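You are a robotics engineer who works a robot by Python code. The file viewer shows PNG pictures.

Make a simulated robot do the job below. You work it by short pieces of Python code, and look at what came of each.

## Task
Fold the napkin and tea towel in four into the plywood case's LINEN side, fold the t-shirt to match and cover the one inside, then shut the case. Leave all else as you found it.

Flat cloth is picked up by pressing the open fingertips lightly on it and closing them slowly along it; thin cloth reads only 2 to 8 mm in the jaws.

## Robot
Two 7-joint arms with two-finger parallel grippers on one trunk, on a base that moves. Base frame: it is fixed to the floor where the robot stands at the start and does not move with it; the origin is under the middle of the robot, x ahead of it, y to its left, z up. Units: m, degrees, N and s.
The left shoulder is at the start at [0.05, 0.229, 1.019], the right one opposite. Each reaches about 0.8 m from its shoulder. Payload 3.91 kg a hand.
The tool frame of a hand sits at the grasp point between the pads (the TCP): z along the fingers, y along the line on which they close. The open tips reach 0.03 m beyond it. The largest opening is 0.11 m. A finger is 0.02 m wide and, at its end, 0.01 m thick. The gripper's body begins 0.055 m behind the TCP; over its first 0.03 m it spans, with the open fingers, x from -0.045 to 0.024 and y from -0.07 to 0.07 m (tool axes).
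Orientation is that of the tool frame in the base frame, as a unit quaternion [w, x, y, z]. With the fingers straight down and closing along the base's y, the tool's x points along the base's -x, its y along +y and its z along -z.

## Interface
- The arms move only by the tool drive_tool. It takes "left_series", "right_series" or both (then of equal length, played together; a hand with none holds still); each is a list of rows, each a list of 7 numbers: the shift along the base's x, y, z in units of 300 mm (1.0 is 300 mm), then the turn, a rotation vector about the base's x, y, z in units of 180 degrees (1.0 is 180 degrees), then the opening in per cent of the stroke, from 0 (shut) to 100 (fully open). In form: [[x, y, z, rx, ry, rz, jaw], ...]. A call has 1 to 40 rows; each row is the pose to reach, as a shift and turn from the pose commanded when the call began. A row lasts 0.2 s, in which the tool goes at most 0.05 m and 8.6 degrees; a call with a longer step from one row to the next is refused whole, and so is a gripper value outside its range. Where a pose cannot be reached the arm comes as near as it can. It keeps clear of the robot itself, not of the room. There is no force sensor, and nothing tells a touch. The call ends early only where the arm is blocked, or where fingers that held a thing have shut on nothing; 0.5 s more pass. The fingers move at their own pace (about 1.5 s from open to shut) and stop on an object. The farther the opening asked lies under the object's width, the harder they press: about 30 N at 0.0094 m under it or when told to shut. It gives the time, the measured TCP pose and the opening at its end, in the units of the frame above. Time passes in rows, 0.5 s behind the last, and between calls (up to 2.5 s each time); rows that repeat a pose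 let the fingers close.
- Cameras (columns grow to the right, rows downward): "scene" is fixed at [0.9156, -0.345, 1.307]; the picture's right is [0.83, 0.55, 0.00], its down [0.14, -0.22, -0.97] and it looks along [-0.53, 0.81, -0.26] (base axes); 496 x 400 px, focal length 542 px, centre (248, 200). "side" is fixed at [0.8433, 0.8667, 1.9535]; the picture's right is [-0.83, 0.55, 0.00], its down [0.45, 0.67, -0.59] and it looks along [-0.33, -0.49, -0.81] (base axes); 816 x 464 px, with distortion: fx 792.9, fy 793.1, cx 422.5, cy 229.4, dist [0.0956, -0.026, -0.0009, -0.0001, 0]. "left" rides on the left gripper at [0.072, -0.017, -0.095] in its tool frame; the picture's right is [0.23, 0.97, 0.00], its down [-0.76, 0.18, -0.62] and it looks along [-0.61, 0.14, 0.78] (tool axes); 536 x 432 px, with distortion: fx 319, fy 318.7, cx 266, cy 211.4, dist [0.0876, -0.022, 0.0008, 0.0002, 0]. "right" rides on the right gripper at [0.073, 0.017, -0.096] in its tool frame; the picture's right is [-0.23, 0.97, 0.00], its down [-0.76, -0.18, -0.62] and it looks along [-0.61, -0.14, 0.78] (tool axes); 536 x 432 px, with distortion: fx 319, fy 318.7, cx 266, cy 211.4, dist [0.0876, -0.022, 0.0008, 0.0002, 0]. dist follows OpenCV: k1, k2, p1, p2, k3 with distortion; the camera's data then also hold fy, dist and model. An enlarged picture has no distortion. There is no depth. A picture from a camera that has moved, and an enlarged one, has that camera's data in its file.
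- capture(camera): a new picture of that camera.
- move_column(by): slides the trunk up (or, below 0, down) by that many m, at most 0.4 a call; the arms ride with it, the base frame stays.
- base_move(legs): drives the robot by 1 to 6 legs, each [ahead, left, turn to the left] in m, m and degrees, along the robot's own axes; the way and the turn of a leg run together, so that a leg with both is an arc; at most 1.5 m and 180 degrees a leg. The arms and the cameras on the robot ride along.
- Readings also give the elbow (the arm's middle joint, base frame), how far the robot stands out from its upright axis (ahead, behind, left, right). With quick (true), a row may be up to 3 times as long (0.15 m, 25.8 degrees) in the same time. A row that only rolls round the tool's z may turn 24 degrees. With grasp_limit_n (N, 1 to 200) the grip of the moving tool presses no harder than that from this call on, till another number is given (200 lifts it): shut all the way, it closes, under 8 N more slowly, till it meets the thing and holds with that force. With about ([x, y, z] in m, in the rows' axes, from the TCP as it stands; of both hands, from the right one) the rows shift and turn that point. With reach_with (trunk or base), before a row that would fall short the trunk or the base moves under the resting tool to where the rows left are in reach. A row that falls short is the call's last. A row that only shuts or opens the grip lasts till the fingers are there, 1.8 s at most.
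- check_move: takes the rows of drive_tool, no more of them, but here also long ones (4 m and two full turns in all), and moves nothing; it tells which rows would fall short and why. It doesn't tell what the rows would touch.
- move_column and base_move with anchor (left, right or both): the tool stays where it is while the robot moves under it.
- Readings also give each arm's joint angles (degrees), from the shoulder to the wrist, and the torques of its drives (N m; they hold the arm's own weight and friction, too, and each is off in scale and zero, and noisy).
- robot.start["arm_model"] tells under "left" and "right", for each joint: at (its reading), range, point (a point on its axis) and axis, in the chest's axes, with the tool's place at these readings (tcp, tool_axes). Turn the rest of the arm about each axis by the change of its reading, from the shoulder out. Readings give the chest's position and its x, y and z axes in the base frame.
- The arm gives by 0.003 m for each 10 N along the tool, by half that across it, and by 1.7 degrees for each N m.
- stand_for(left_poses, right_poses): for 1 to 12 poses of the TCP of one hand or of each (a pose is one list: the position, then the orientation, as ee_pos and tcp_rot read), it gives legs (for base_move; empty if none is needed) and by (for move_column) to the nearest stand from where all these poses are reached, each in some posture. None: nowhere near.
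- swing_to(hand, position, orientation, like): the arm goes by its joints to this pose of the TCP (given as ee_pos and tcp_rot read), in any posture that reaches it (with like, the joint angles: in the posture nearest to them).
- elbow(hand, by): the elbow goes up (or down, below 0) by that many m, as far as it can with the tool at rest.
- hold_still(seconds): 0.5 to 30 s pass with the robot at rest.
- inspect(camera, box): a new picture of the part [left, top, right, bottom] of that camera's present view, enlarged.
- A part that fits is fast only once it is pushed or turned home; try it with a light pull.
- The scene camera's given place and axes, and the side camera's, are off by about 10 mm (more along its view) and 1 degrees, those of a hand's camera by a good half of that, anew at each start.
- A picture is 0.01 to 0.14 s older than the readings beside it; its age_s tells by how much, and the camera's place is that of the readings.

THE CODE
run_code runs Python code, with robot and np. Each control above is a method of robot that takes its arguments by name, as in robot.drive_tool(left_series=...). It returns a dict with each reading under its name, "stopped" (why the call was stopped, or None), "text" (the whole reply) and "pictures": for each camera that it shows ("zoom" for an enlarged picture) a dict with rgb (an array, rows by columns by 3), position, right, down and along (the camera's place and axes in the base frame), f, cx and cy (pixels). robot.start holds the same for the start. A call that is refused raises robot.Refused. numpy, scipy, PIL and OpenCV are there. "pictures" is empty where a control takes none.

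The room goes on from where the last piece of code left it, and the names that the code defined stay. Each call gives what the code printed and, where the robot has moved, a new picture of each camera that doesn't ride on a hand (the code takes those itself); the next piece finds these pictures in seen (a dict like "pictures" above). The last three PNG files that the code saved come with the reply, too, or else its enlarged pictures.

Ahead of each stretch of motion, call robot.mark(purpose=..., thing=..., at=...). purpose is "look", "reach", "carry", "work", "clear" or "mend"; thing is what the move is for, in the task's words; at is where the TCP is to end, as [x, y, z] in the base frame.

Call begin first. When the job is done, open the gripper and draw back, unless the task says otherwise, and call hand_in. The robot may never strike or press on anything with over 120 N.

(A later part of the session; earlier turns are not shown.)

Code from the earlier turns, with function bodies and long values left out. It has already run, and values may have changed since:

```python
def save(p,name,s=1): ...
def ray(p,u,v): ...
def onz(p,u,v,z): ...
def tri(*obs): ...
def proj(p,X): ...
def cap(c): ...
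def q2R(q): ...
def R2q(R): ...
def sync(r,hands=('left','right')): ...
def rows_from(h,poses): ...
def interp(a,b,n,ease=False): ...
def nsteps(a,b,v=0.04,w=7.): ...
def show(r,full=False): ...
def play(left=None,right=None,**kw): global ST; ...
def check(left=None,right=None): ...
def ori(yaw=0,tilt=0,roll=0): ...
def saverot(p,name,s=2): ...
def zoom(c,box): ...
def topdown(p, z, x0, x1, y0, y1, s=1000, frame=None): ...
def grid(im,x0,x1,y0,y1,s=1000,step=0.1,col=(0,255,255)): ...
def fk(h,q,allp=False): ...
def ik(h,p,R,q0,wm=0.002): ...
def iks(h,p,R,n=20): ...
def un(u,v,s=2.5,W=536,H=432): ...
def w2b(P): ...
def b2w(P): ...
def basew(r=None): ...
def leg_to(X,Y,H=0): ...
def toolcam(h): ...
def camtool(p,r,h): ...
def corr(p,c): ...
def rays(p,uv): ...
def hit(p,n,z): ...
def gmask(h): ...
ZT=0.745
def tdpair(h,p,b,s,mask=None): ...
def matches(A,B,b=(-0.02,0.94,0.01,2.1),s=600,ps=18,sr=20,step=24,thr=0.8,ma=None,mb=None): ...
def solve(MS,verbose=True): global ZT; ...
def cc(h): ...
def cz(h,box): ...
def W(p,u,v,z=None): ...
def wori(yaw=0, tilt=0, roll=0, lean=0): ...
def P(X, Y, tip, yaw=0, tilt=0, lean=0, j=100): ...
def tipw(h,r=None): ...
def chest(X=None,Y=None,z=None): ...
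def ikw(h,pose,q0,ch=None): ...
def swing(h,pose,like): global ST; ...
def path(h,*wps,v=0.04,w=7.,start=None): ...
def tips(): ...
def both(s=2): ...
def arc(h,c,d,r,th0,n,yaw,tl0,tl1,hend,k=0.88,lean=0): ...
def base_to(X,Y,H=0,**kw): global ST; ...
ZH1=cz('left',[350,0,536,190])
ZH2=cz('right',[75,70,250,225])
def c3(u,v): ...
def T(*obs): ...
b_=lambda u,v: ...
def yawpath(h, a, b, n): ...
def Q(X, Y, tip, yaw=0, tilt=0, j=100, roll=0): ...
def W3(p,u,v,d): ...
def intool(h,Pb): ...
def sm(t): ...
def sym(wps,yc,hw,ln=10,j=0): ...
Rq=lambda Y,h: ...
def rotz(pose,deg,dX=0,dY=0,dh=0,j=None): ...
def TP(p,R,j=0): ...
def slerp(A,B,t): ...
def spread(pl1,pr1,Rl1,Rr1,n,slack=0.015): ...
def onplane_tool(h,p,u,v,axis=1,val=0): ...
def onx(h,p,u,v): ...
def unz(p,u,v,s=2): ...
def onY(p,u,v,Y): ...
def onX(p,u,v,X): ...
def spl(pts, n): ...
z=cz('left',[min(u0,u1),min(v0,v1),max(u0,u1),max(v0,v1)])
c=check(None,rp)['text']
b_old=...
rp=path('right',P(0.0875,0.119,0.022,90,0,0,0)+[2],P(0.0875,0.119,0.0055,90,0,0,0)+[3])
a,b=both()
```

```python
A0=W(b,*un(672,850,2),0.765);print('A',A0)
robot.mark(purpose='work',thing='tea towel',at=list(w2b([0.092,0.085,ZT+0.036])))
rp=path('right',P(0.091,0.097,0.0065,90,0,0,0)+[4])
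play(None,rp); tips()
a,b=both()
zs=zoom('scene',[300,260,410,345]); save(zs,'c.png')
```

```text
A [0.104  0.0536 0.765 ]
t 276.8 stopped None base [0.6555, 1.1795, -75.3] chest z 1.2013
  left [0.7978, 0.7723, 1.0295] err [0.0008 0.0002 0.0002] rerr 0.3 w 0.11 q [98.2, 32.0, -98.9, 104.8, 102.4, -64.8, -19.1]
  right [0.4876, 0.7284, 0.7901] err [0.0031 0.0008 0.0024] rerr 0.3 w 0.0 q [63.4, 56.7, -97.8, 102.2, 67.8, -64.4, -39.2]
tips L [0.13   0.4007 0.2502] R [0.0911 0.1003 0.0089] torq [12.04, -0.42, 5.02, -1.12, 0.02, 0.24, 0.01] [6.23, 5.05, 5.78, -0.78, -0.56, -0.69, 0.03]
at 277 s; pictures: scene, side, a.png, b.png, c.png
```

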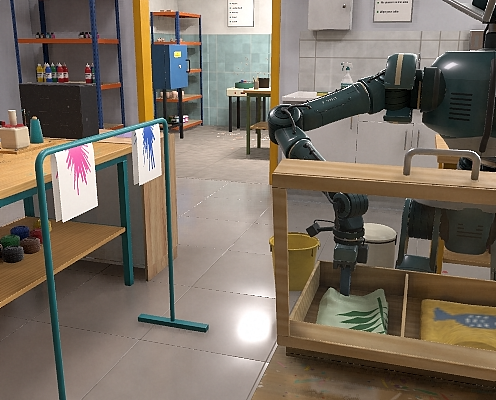

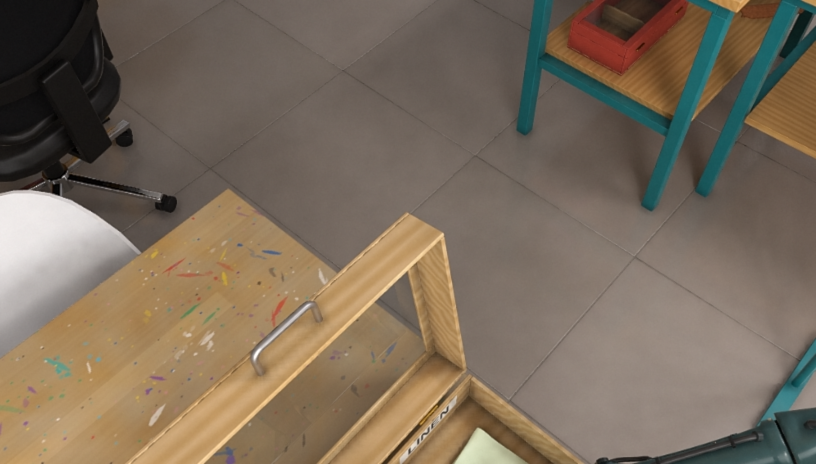

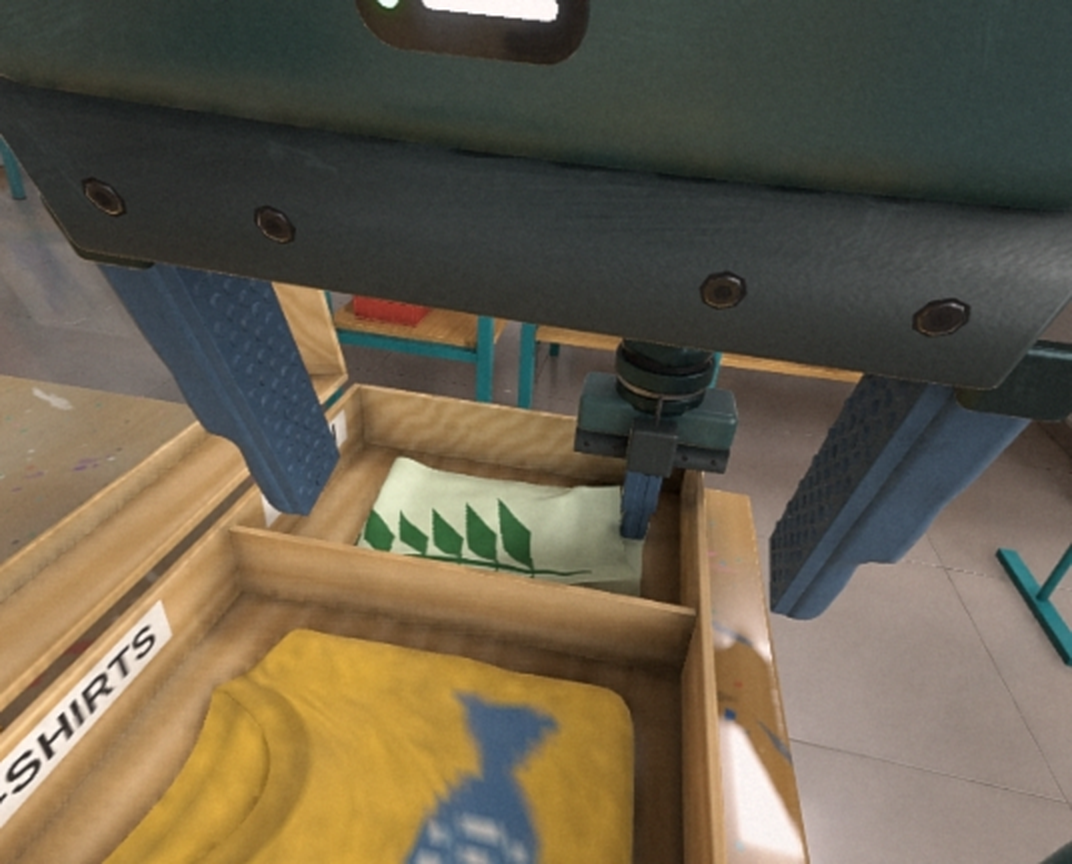

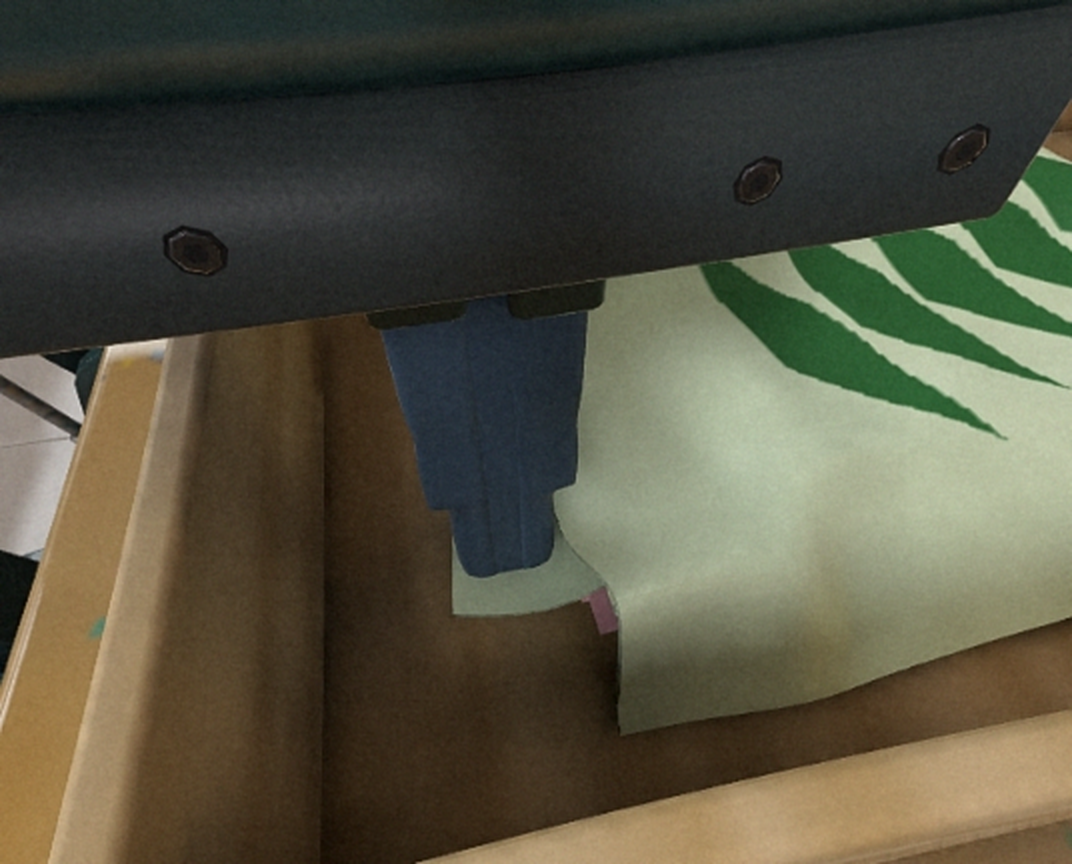

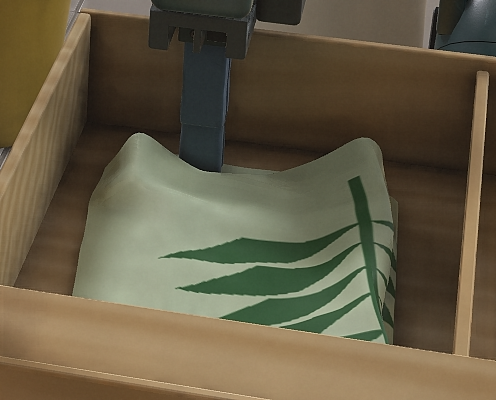

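```python
rp=path('right',P(0.089,0.099,0.03,90,0,0,0)+[2],P(0.10,0.125,0.07,90,0,0,0)+[2])
play(None,rp); tips()
a,b=both()
u0,v0=un(760,420,2);u1,v1=un(340,660,2)
z=cz('left',[min(u0,u1),min(v0,v1),max(u0,u1),max(v0,v1)]);saverot(z,'a.png',2)
zs=zoom('scene',[300,260,410,345]); save(zs,'c.png')
```

```text
t 278.1 stopped None base [0.6555, 1.1795, -75.3] chest z 1.201
  left [0.7974, 0.7719, 1.0292] err [ 0.0004 -0.0002 -0.0001] rerr 0.3 w 0.11 q [98.3, 31.9, -98.9, 104.7, 102.4, -64.8, -19.1]
  right [0.514, 0.7264, 0.8518] err [0.0002 0.0001 0.0006] rerr 0.3 w 0.0 q [70.5, 56.2, -95.8, 108.3, 72.0, -73.1, -35.2]
tips L [0.1303 0.4002 0.2499] R [0.0999 0.125  0.0706] torq [12.28, -0.42, 5.07, -1.0, 0.04, 0.22, 0.04] [7.23, 1.74, 8.68, 0.99, 0.05, -0.08, 0.01]
at 278 s; pictures: scene, side, b.png, a.png, c.png
```

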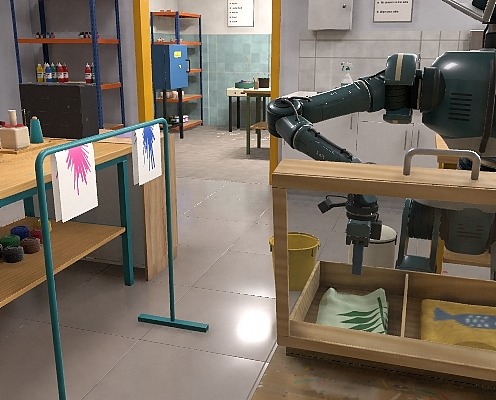

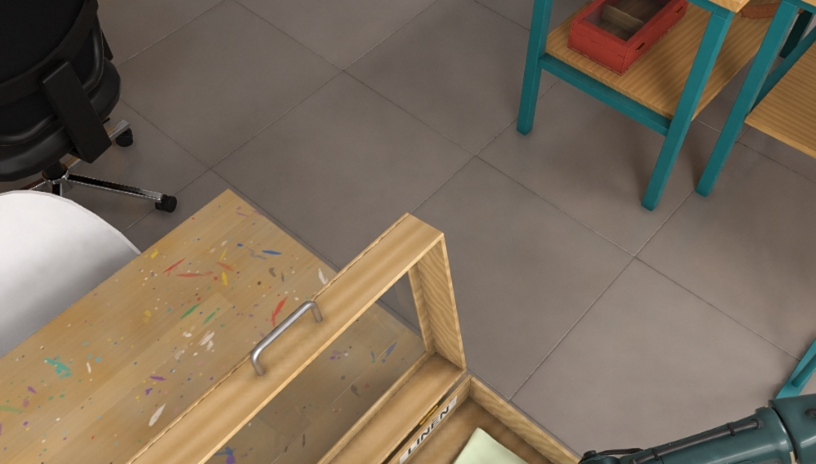

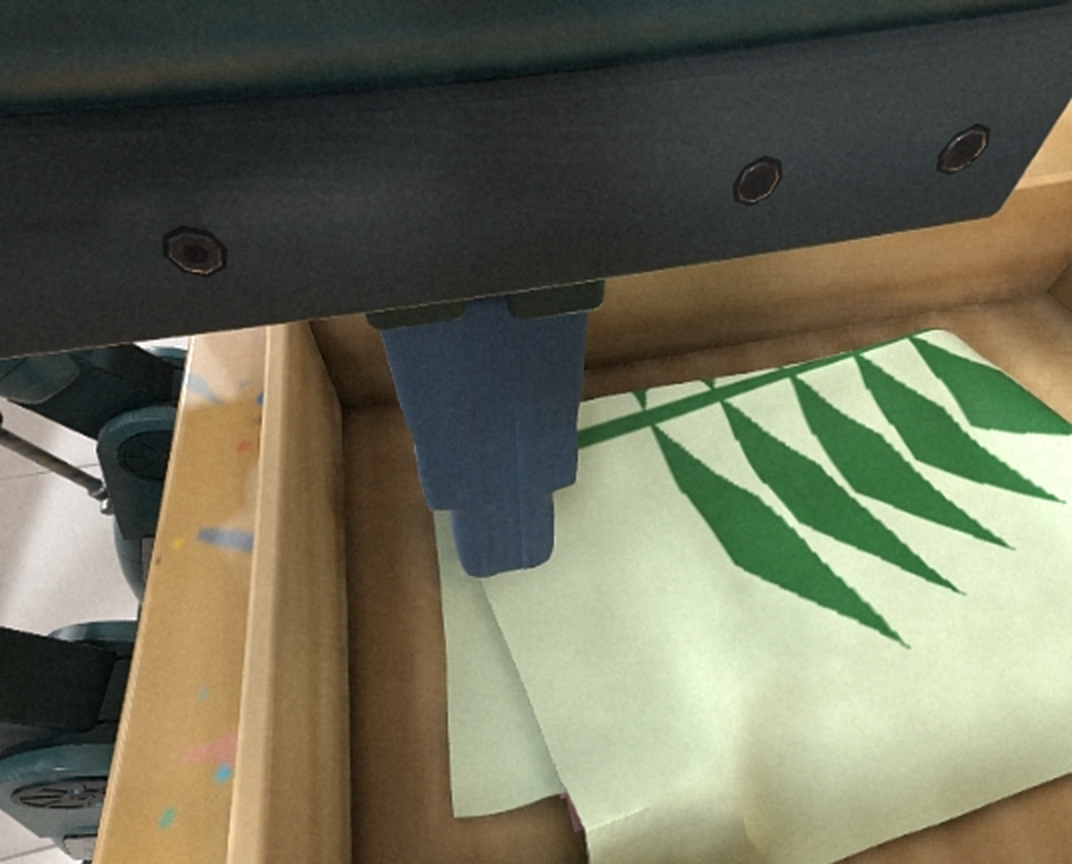

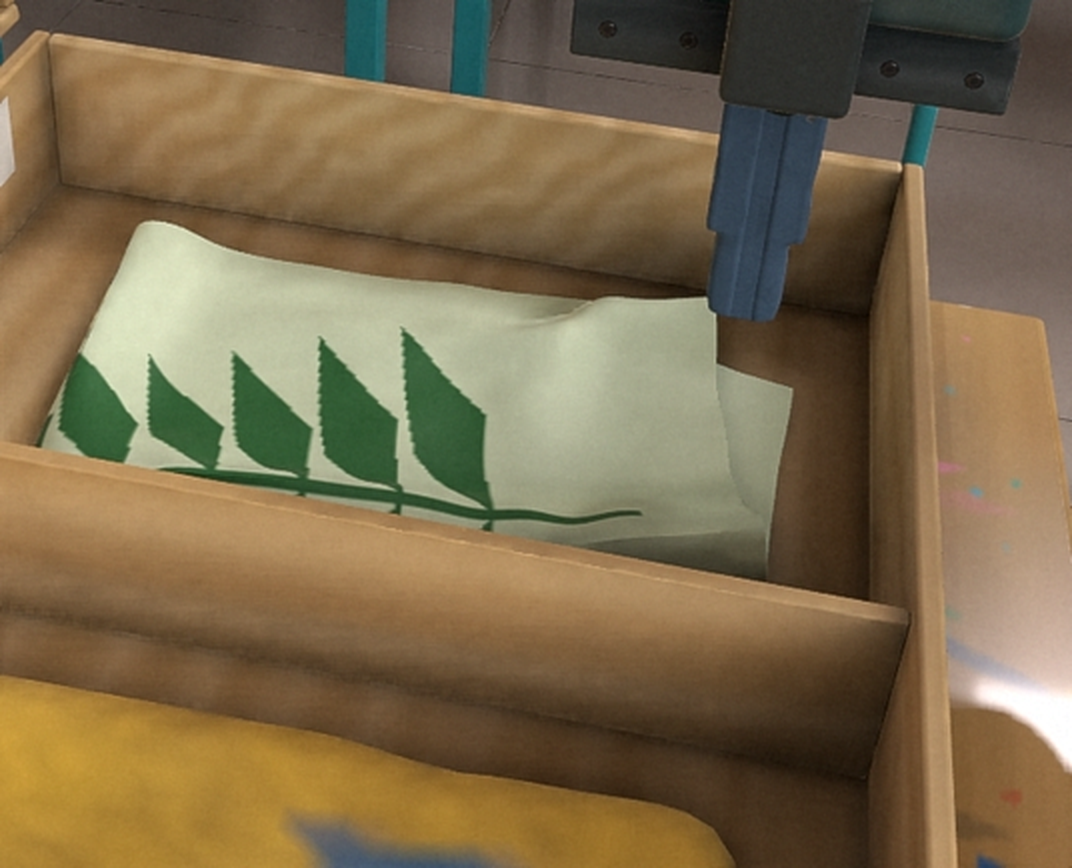

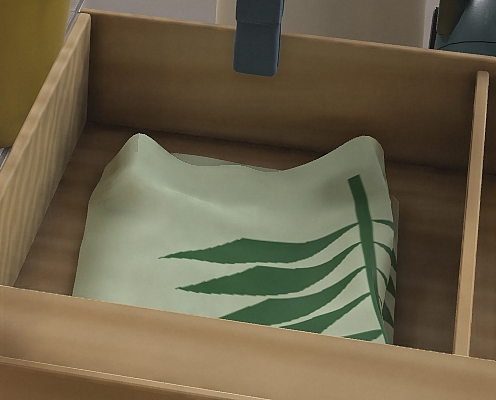

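```python
rp=yawpath('right',(0.10,0.125,0.07,90,0,0,0),(0.116,0.129,0.07,0,0,0,88),11)
rp+=path('right',P(0.116,0.129,0.03,0,0,0,88)+[2],P(0.116,0.129,0.0125,0,0,0,88)+[2],P(0.116,0.129,0.0125,0,0,0,88)+[2],start=rp[-1])
c=check(None,rp)['text'];print(c[:300])
if 'every row' in c:
    robot.mark(purpose='work',thing='tea towel',at=list(rp[-1][0]))
    play(None,rp); tips()
    a,b=both()
    zs=zoom('scene',[300,260,410,345]); save(zs,'c.png')
```

```text
every row is in reach
every row is in reach
t 281.5 stopped None base [0.6555, 1.1795, -75.3] chest z 1.2016
  left [0.7975, 0.7721, 1.0292] err [ 0.0005 -0.     -0.0001] rerr 0.3 w 0.11 q [98.2, 31.9, -98.9, 104.8, 102.3, -64.7, -19.1]
  right [0.5226, 0.712, 0.7944] err [0.0007 0.0001 0.0007] rerr 0.2 w 0.0969 q [59.8, 50.5, -90.1, 97.8, 67.0, -70.1, 50.8]
tips L [0.1301 0.4004 0.2499] R [0.116  0.1297 0.0132] torq [11.67, -0.48, 4.78, -1.1, 0.01, 0.23, 0.03] [6.9, 3.4, 7.23, 1.89, -0.03, 0.14, 0.09]
at 282 s; pictures: scene, side, a.png, b.png, c.png
```

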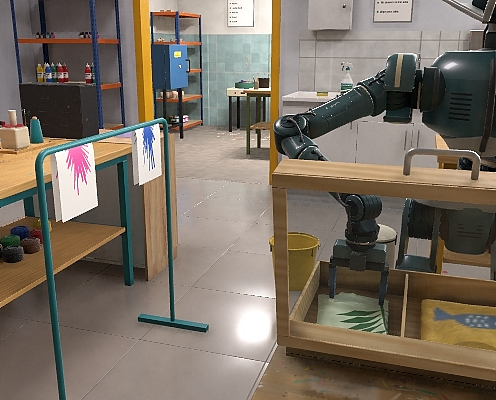

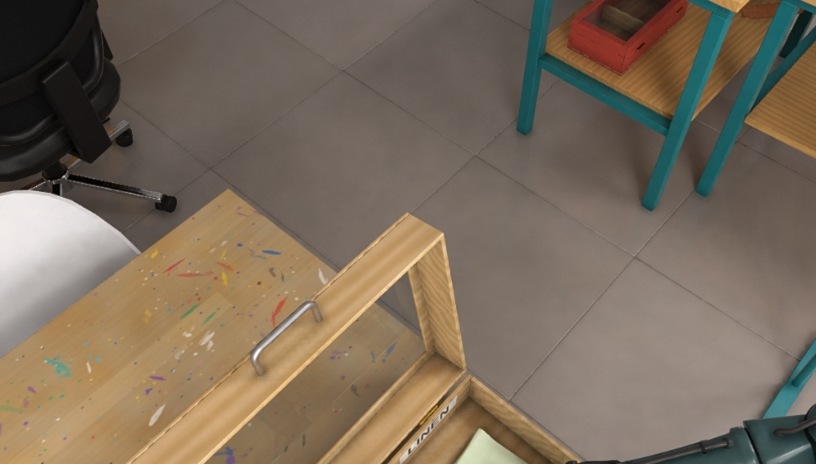

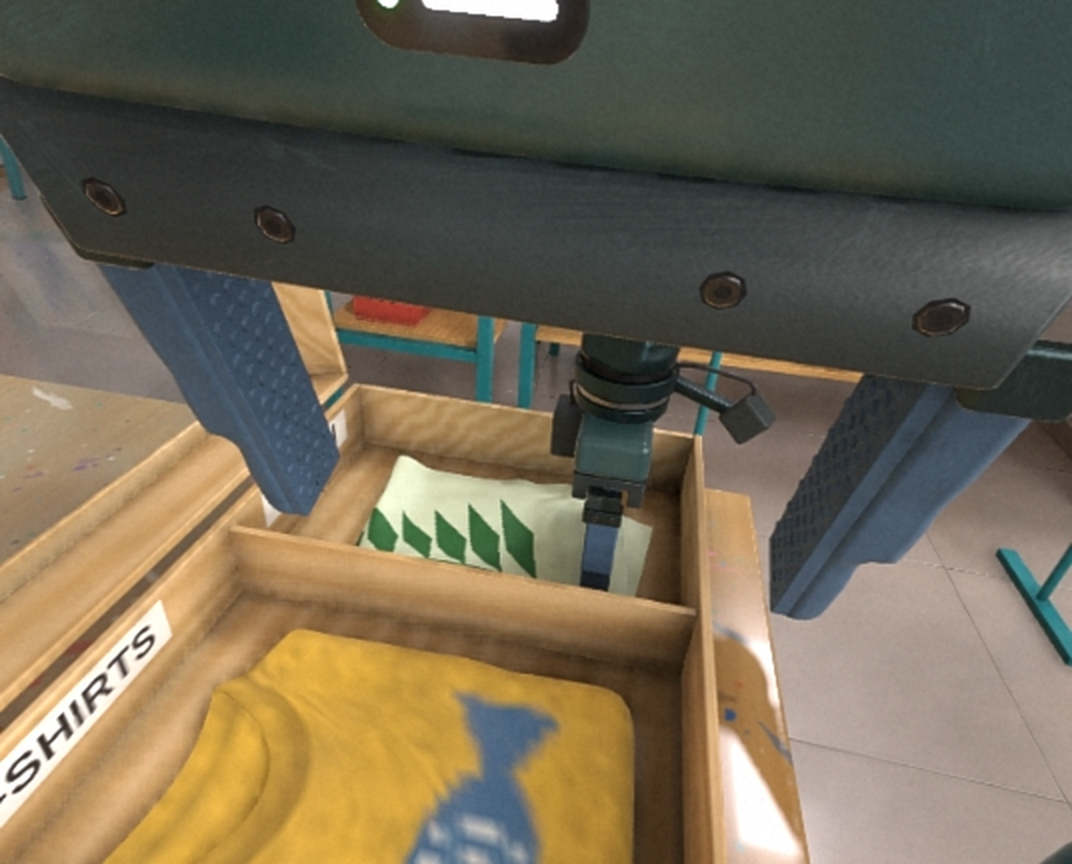

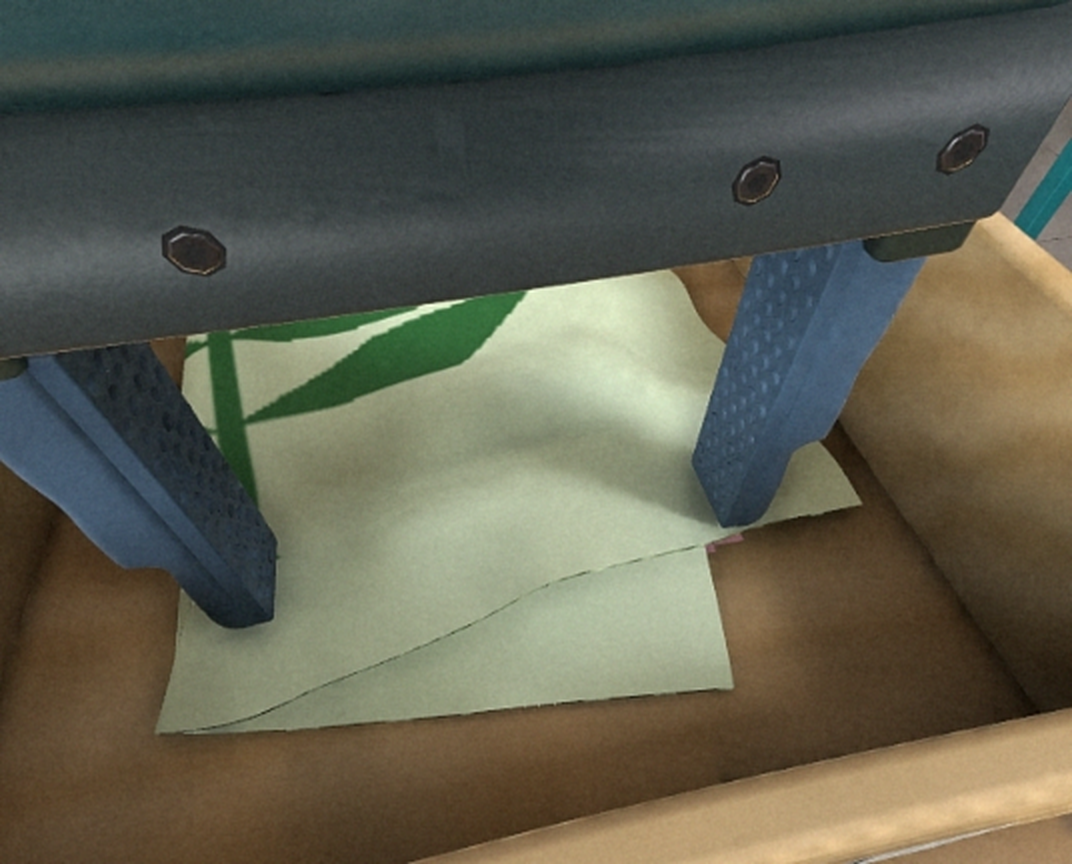

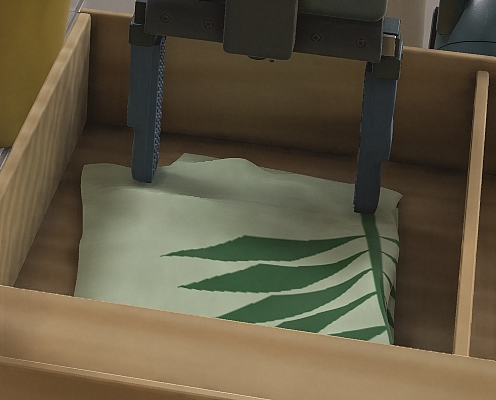

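```python
rp=path('right',P(0.116,0.129,0.08,0,0,0,88)+[3],P(0.10,0.16,0.24,0,0,0,100)+[4])
robot.mark(purpose='clear',thing='tea towel',at=list(rp[-1][0]))
play(None,rp); tips()
a,b=both()
zs=zoom('scene',[300,260,410,345]); save(zs,'c.png')
```

```text
t 283.5 stopped None base [0.6555, 1.1795, -75.3] chest z 1.2014
  left [0.7975, 0.7718, 1.0291] err [ 0.0005 -0.0003 -0.0002] rerr 0.3 w 0.11 q [98.2, 31.9, -98.9, 104.8, 102.4, -64.8, -19.1]
  right [0.5479, 0.7355, 1.0214] err [0.0003 0.0001 0.0002] rerr 0.4 w 0.11 q [82.1, 54.5, -78.6, 116.3, 88.4, -96.5, 61.0]
tips L [0.1304 0.4003 0.2498] R [0.0999 0.1604 0.2402] torq [11.73, -0.71, 4.95, -1.07, 0.02, 0.21, 0.02] [7.14, 0.28, 8.6, -0.22, 0.02, 0.0, 0.04]
at 284 s; pictures: scene, side, a.png, b.png, c.png
```

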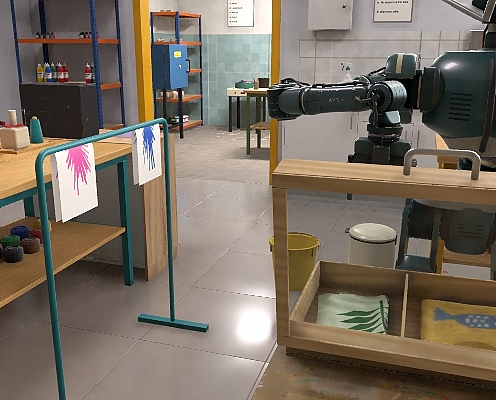

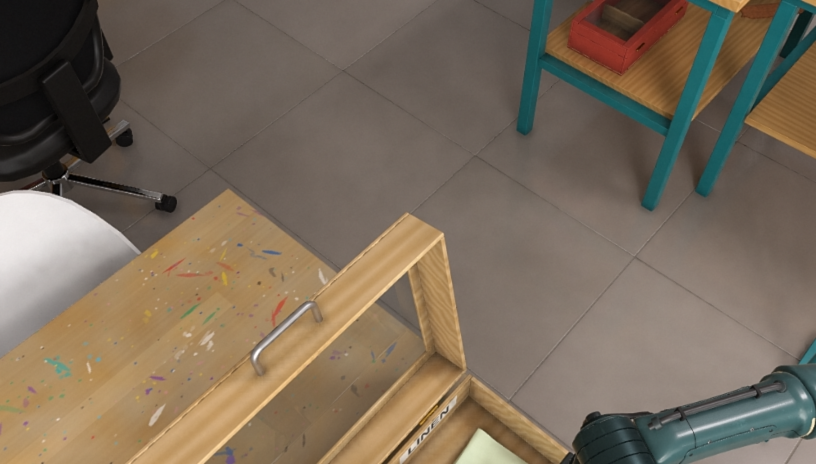

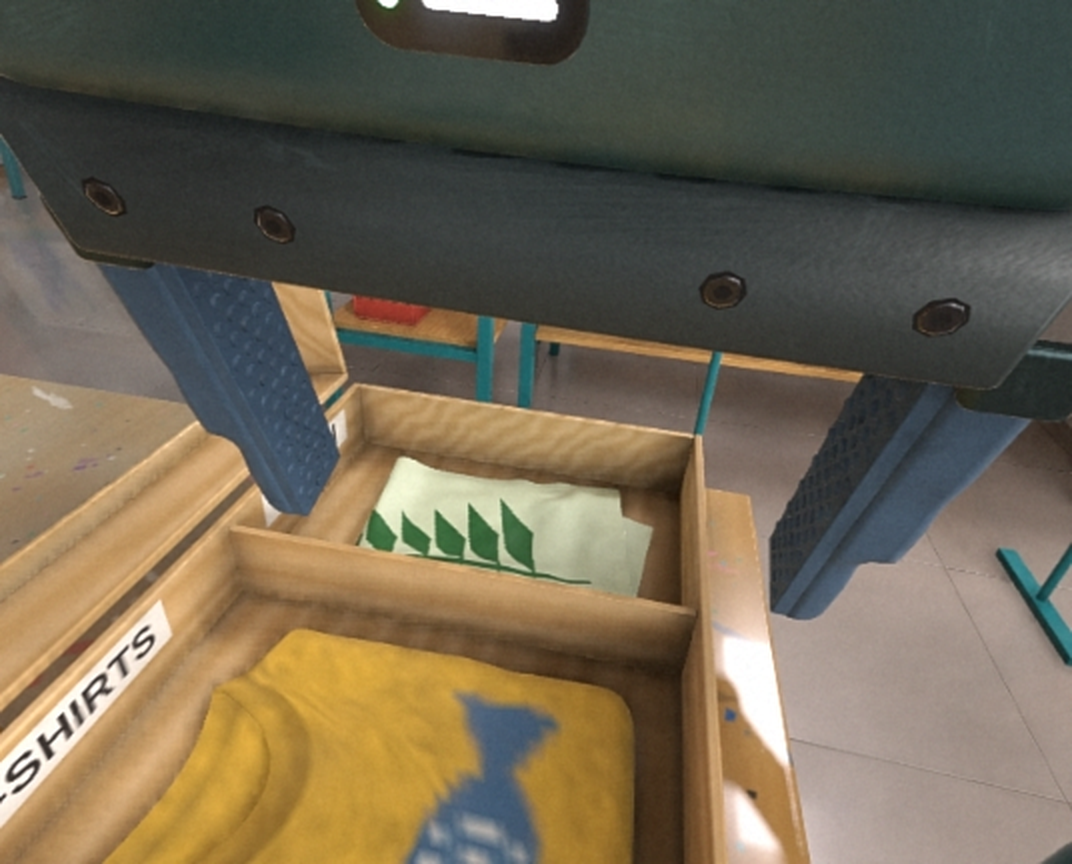

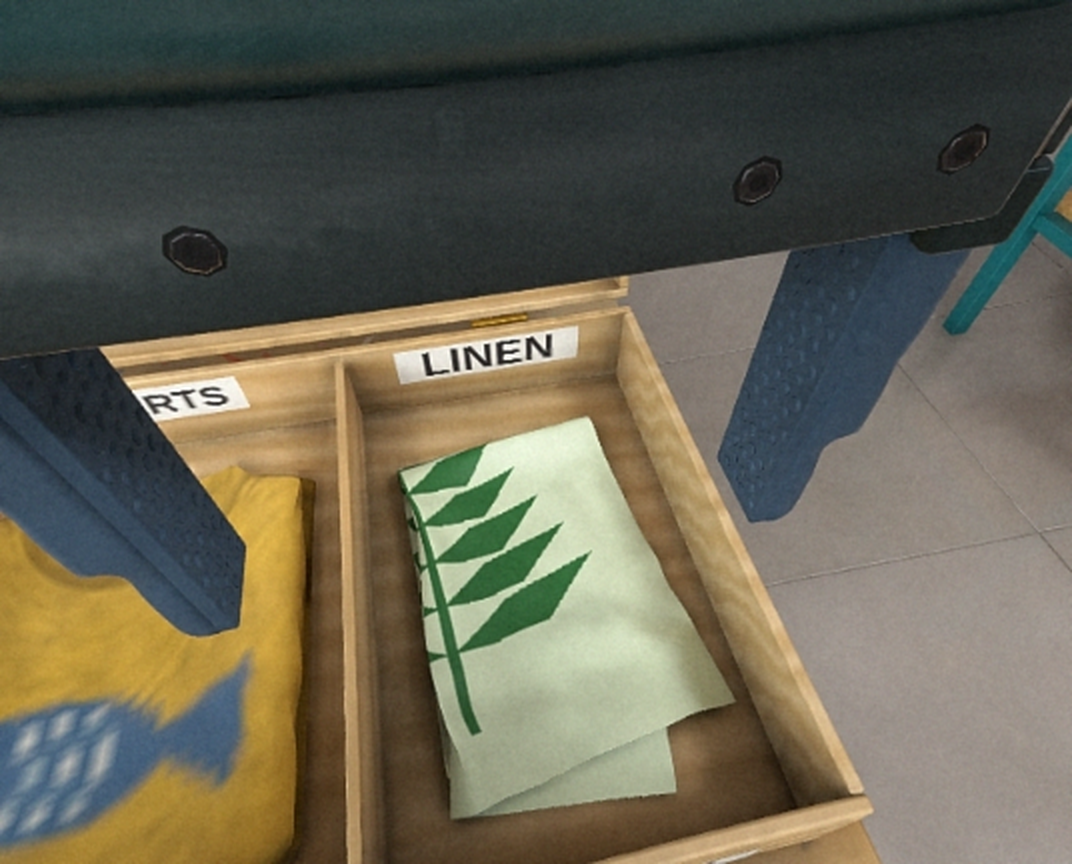

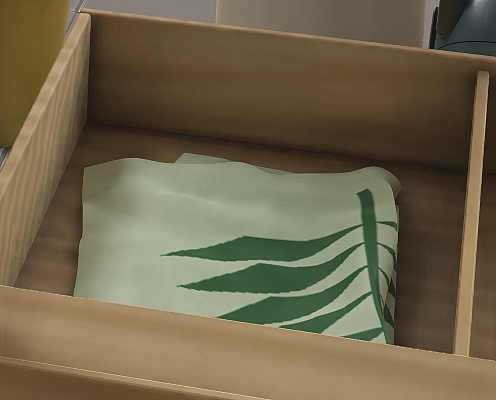

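```python
print(type(ZH1), ZH1['rgb'].shape, b2w(np.array(ZH1['position'])), b2w(np.array(ZH2['position'])))
saverot(ZH1,'a.png',2); saverot(ZH2,'b.png',2)
u0,v0=un(700,600,2);u1,v1=un(80,862,2)
z=cz('left',[min(u0,u1),min(v0,v1),max(u0,u1),max(v0,v1)]);saverot(z,'c.png',2)
```

```text
<class 'dict'> (434, 536, 3) [-0.022   0.4575  1.1865] [-0.011   0.8704  1.1569]
at 284 s; pictures: a.png, b.png, c.png
```

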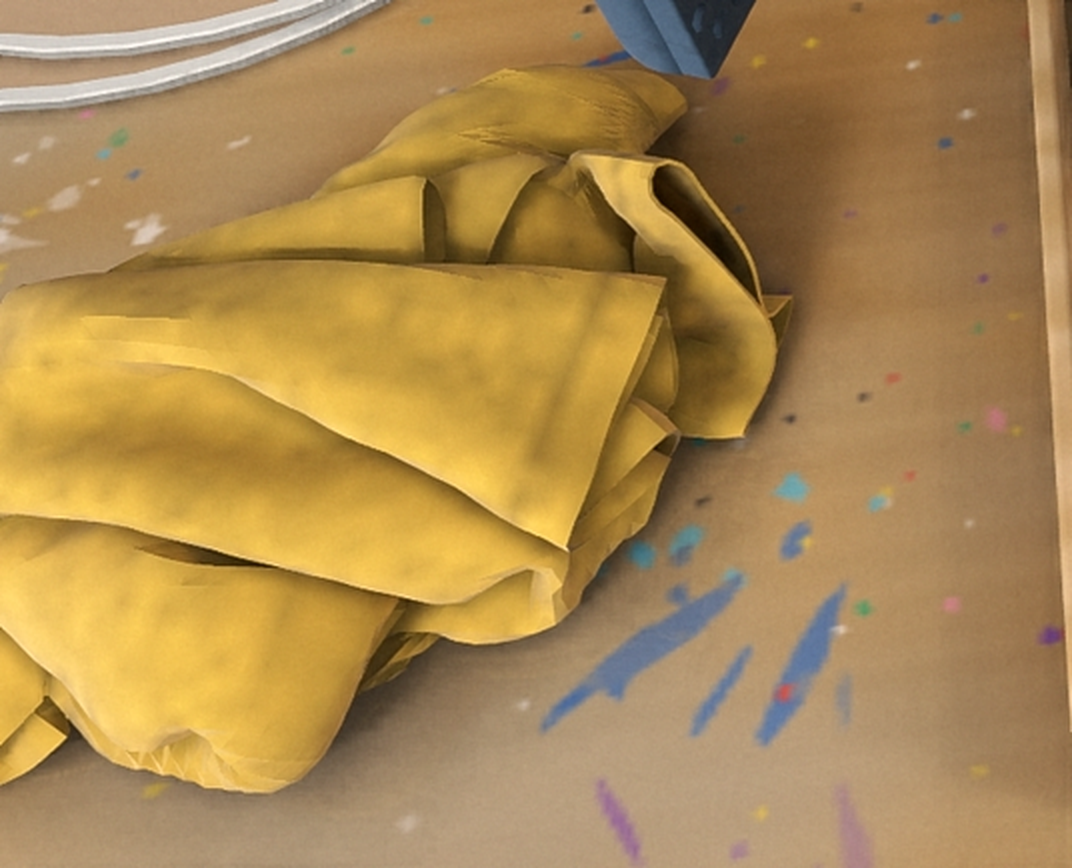

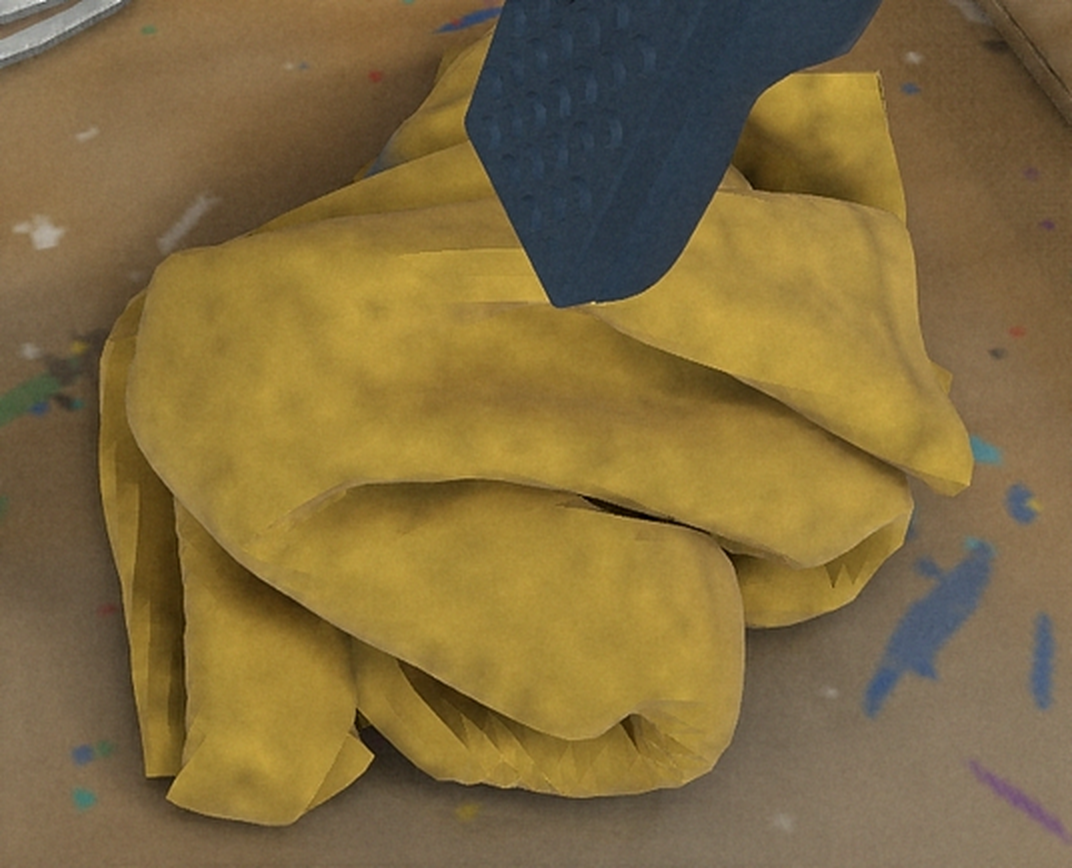

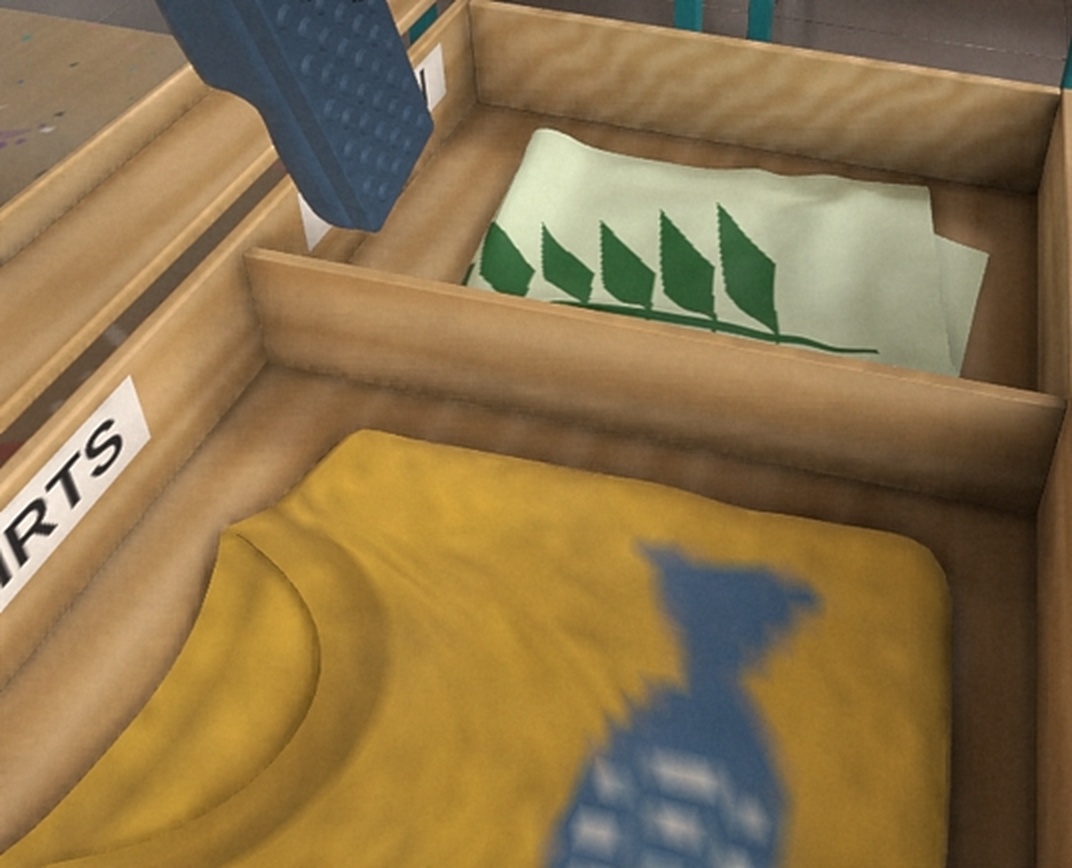

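```python
robot.mark(purpose='reach',thing='t-shirt',at=list(w2b([0.18,0.61,ZT+0.1])))
base_to(-0.30,0.83,0); tips()
a,b=both()
```

```text
base [-0.2997  0.8418  0.    ] None []
tips L [0.1306 0.8682 0.2498] R [0.1027 0.6278 0.2398] torq [11.96, -0.67, 5.02, -0.99, 0.03, 0.21, 0.02] [7.35, 0.94, 8.8, -0.1, -0.01, 0.02, 0.01]
at 288 s; pictures: scene, side, a.png, b.png
```

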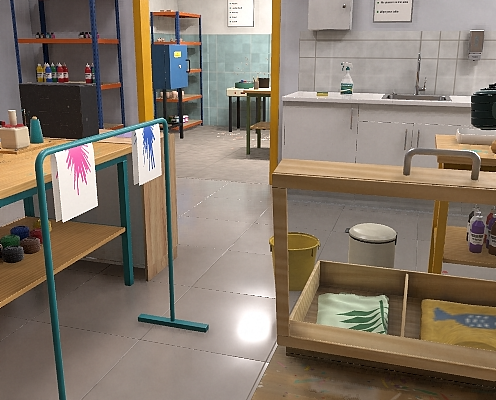

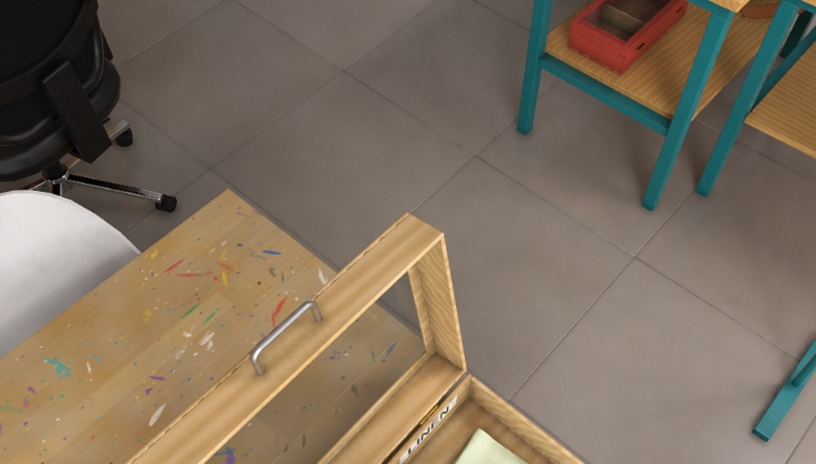

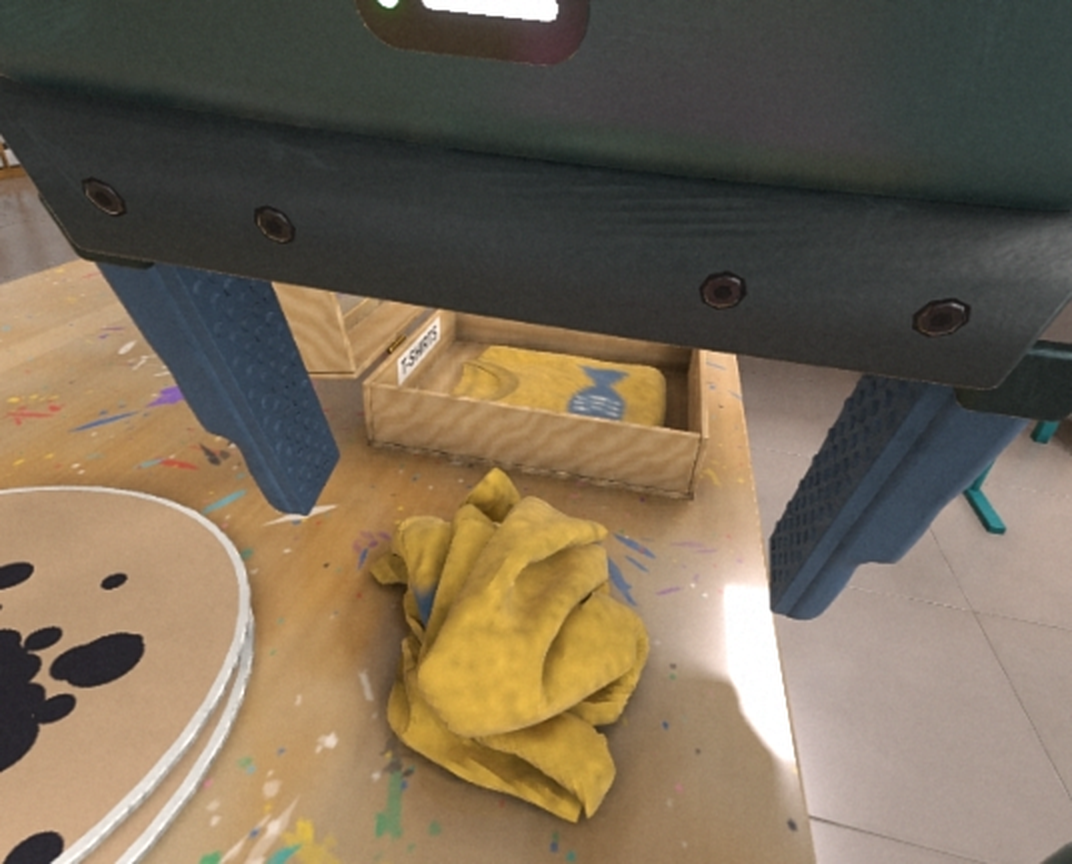

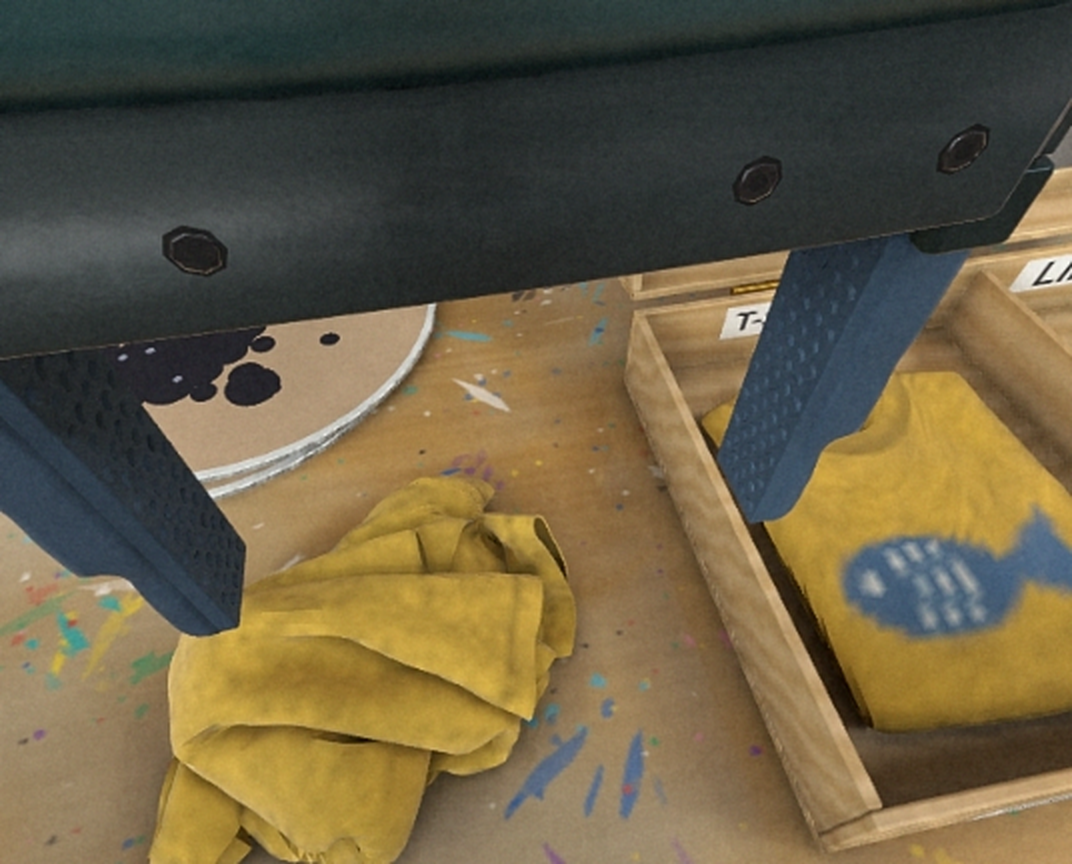

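```python
def zz(h,x0,y0,x1,y1,name=None,s=2):
    u0,v0=un(x0,y0,2);u1,v1=un(x1,y1,2)
    z=cz(h,[max(0,min(u0,u1)),max(0,min(v0,v1)),max(u0,u1),max(v0,v1)])
    if name: saverot(z,name,s)
    return z
ZA=zz('left',330,450,700,840,'a.png'); ZB=zz('right',330,460,630,800,'b.png'); ZC=zz('right',120,560,480,862,'c.png')
```

```text
at 288 s; pictures: a.png, b.png, c.png
```

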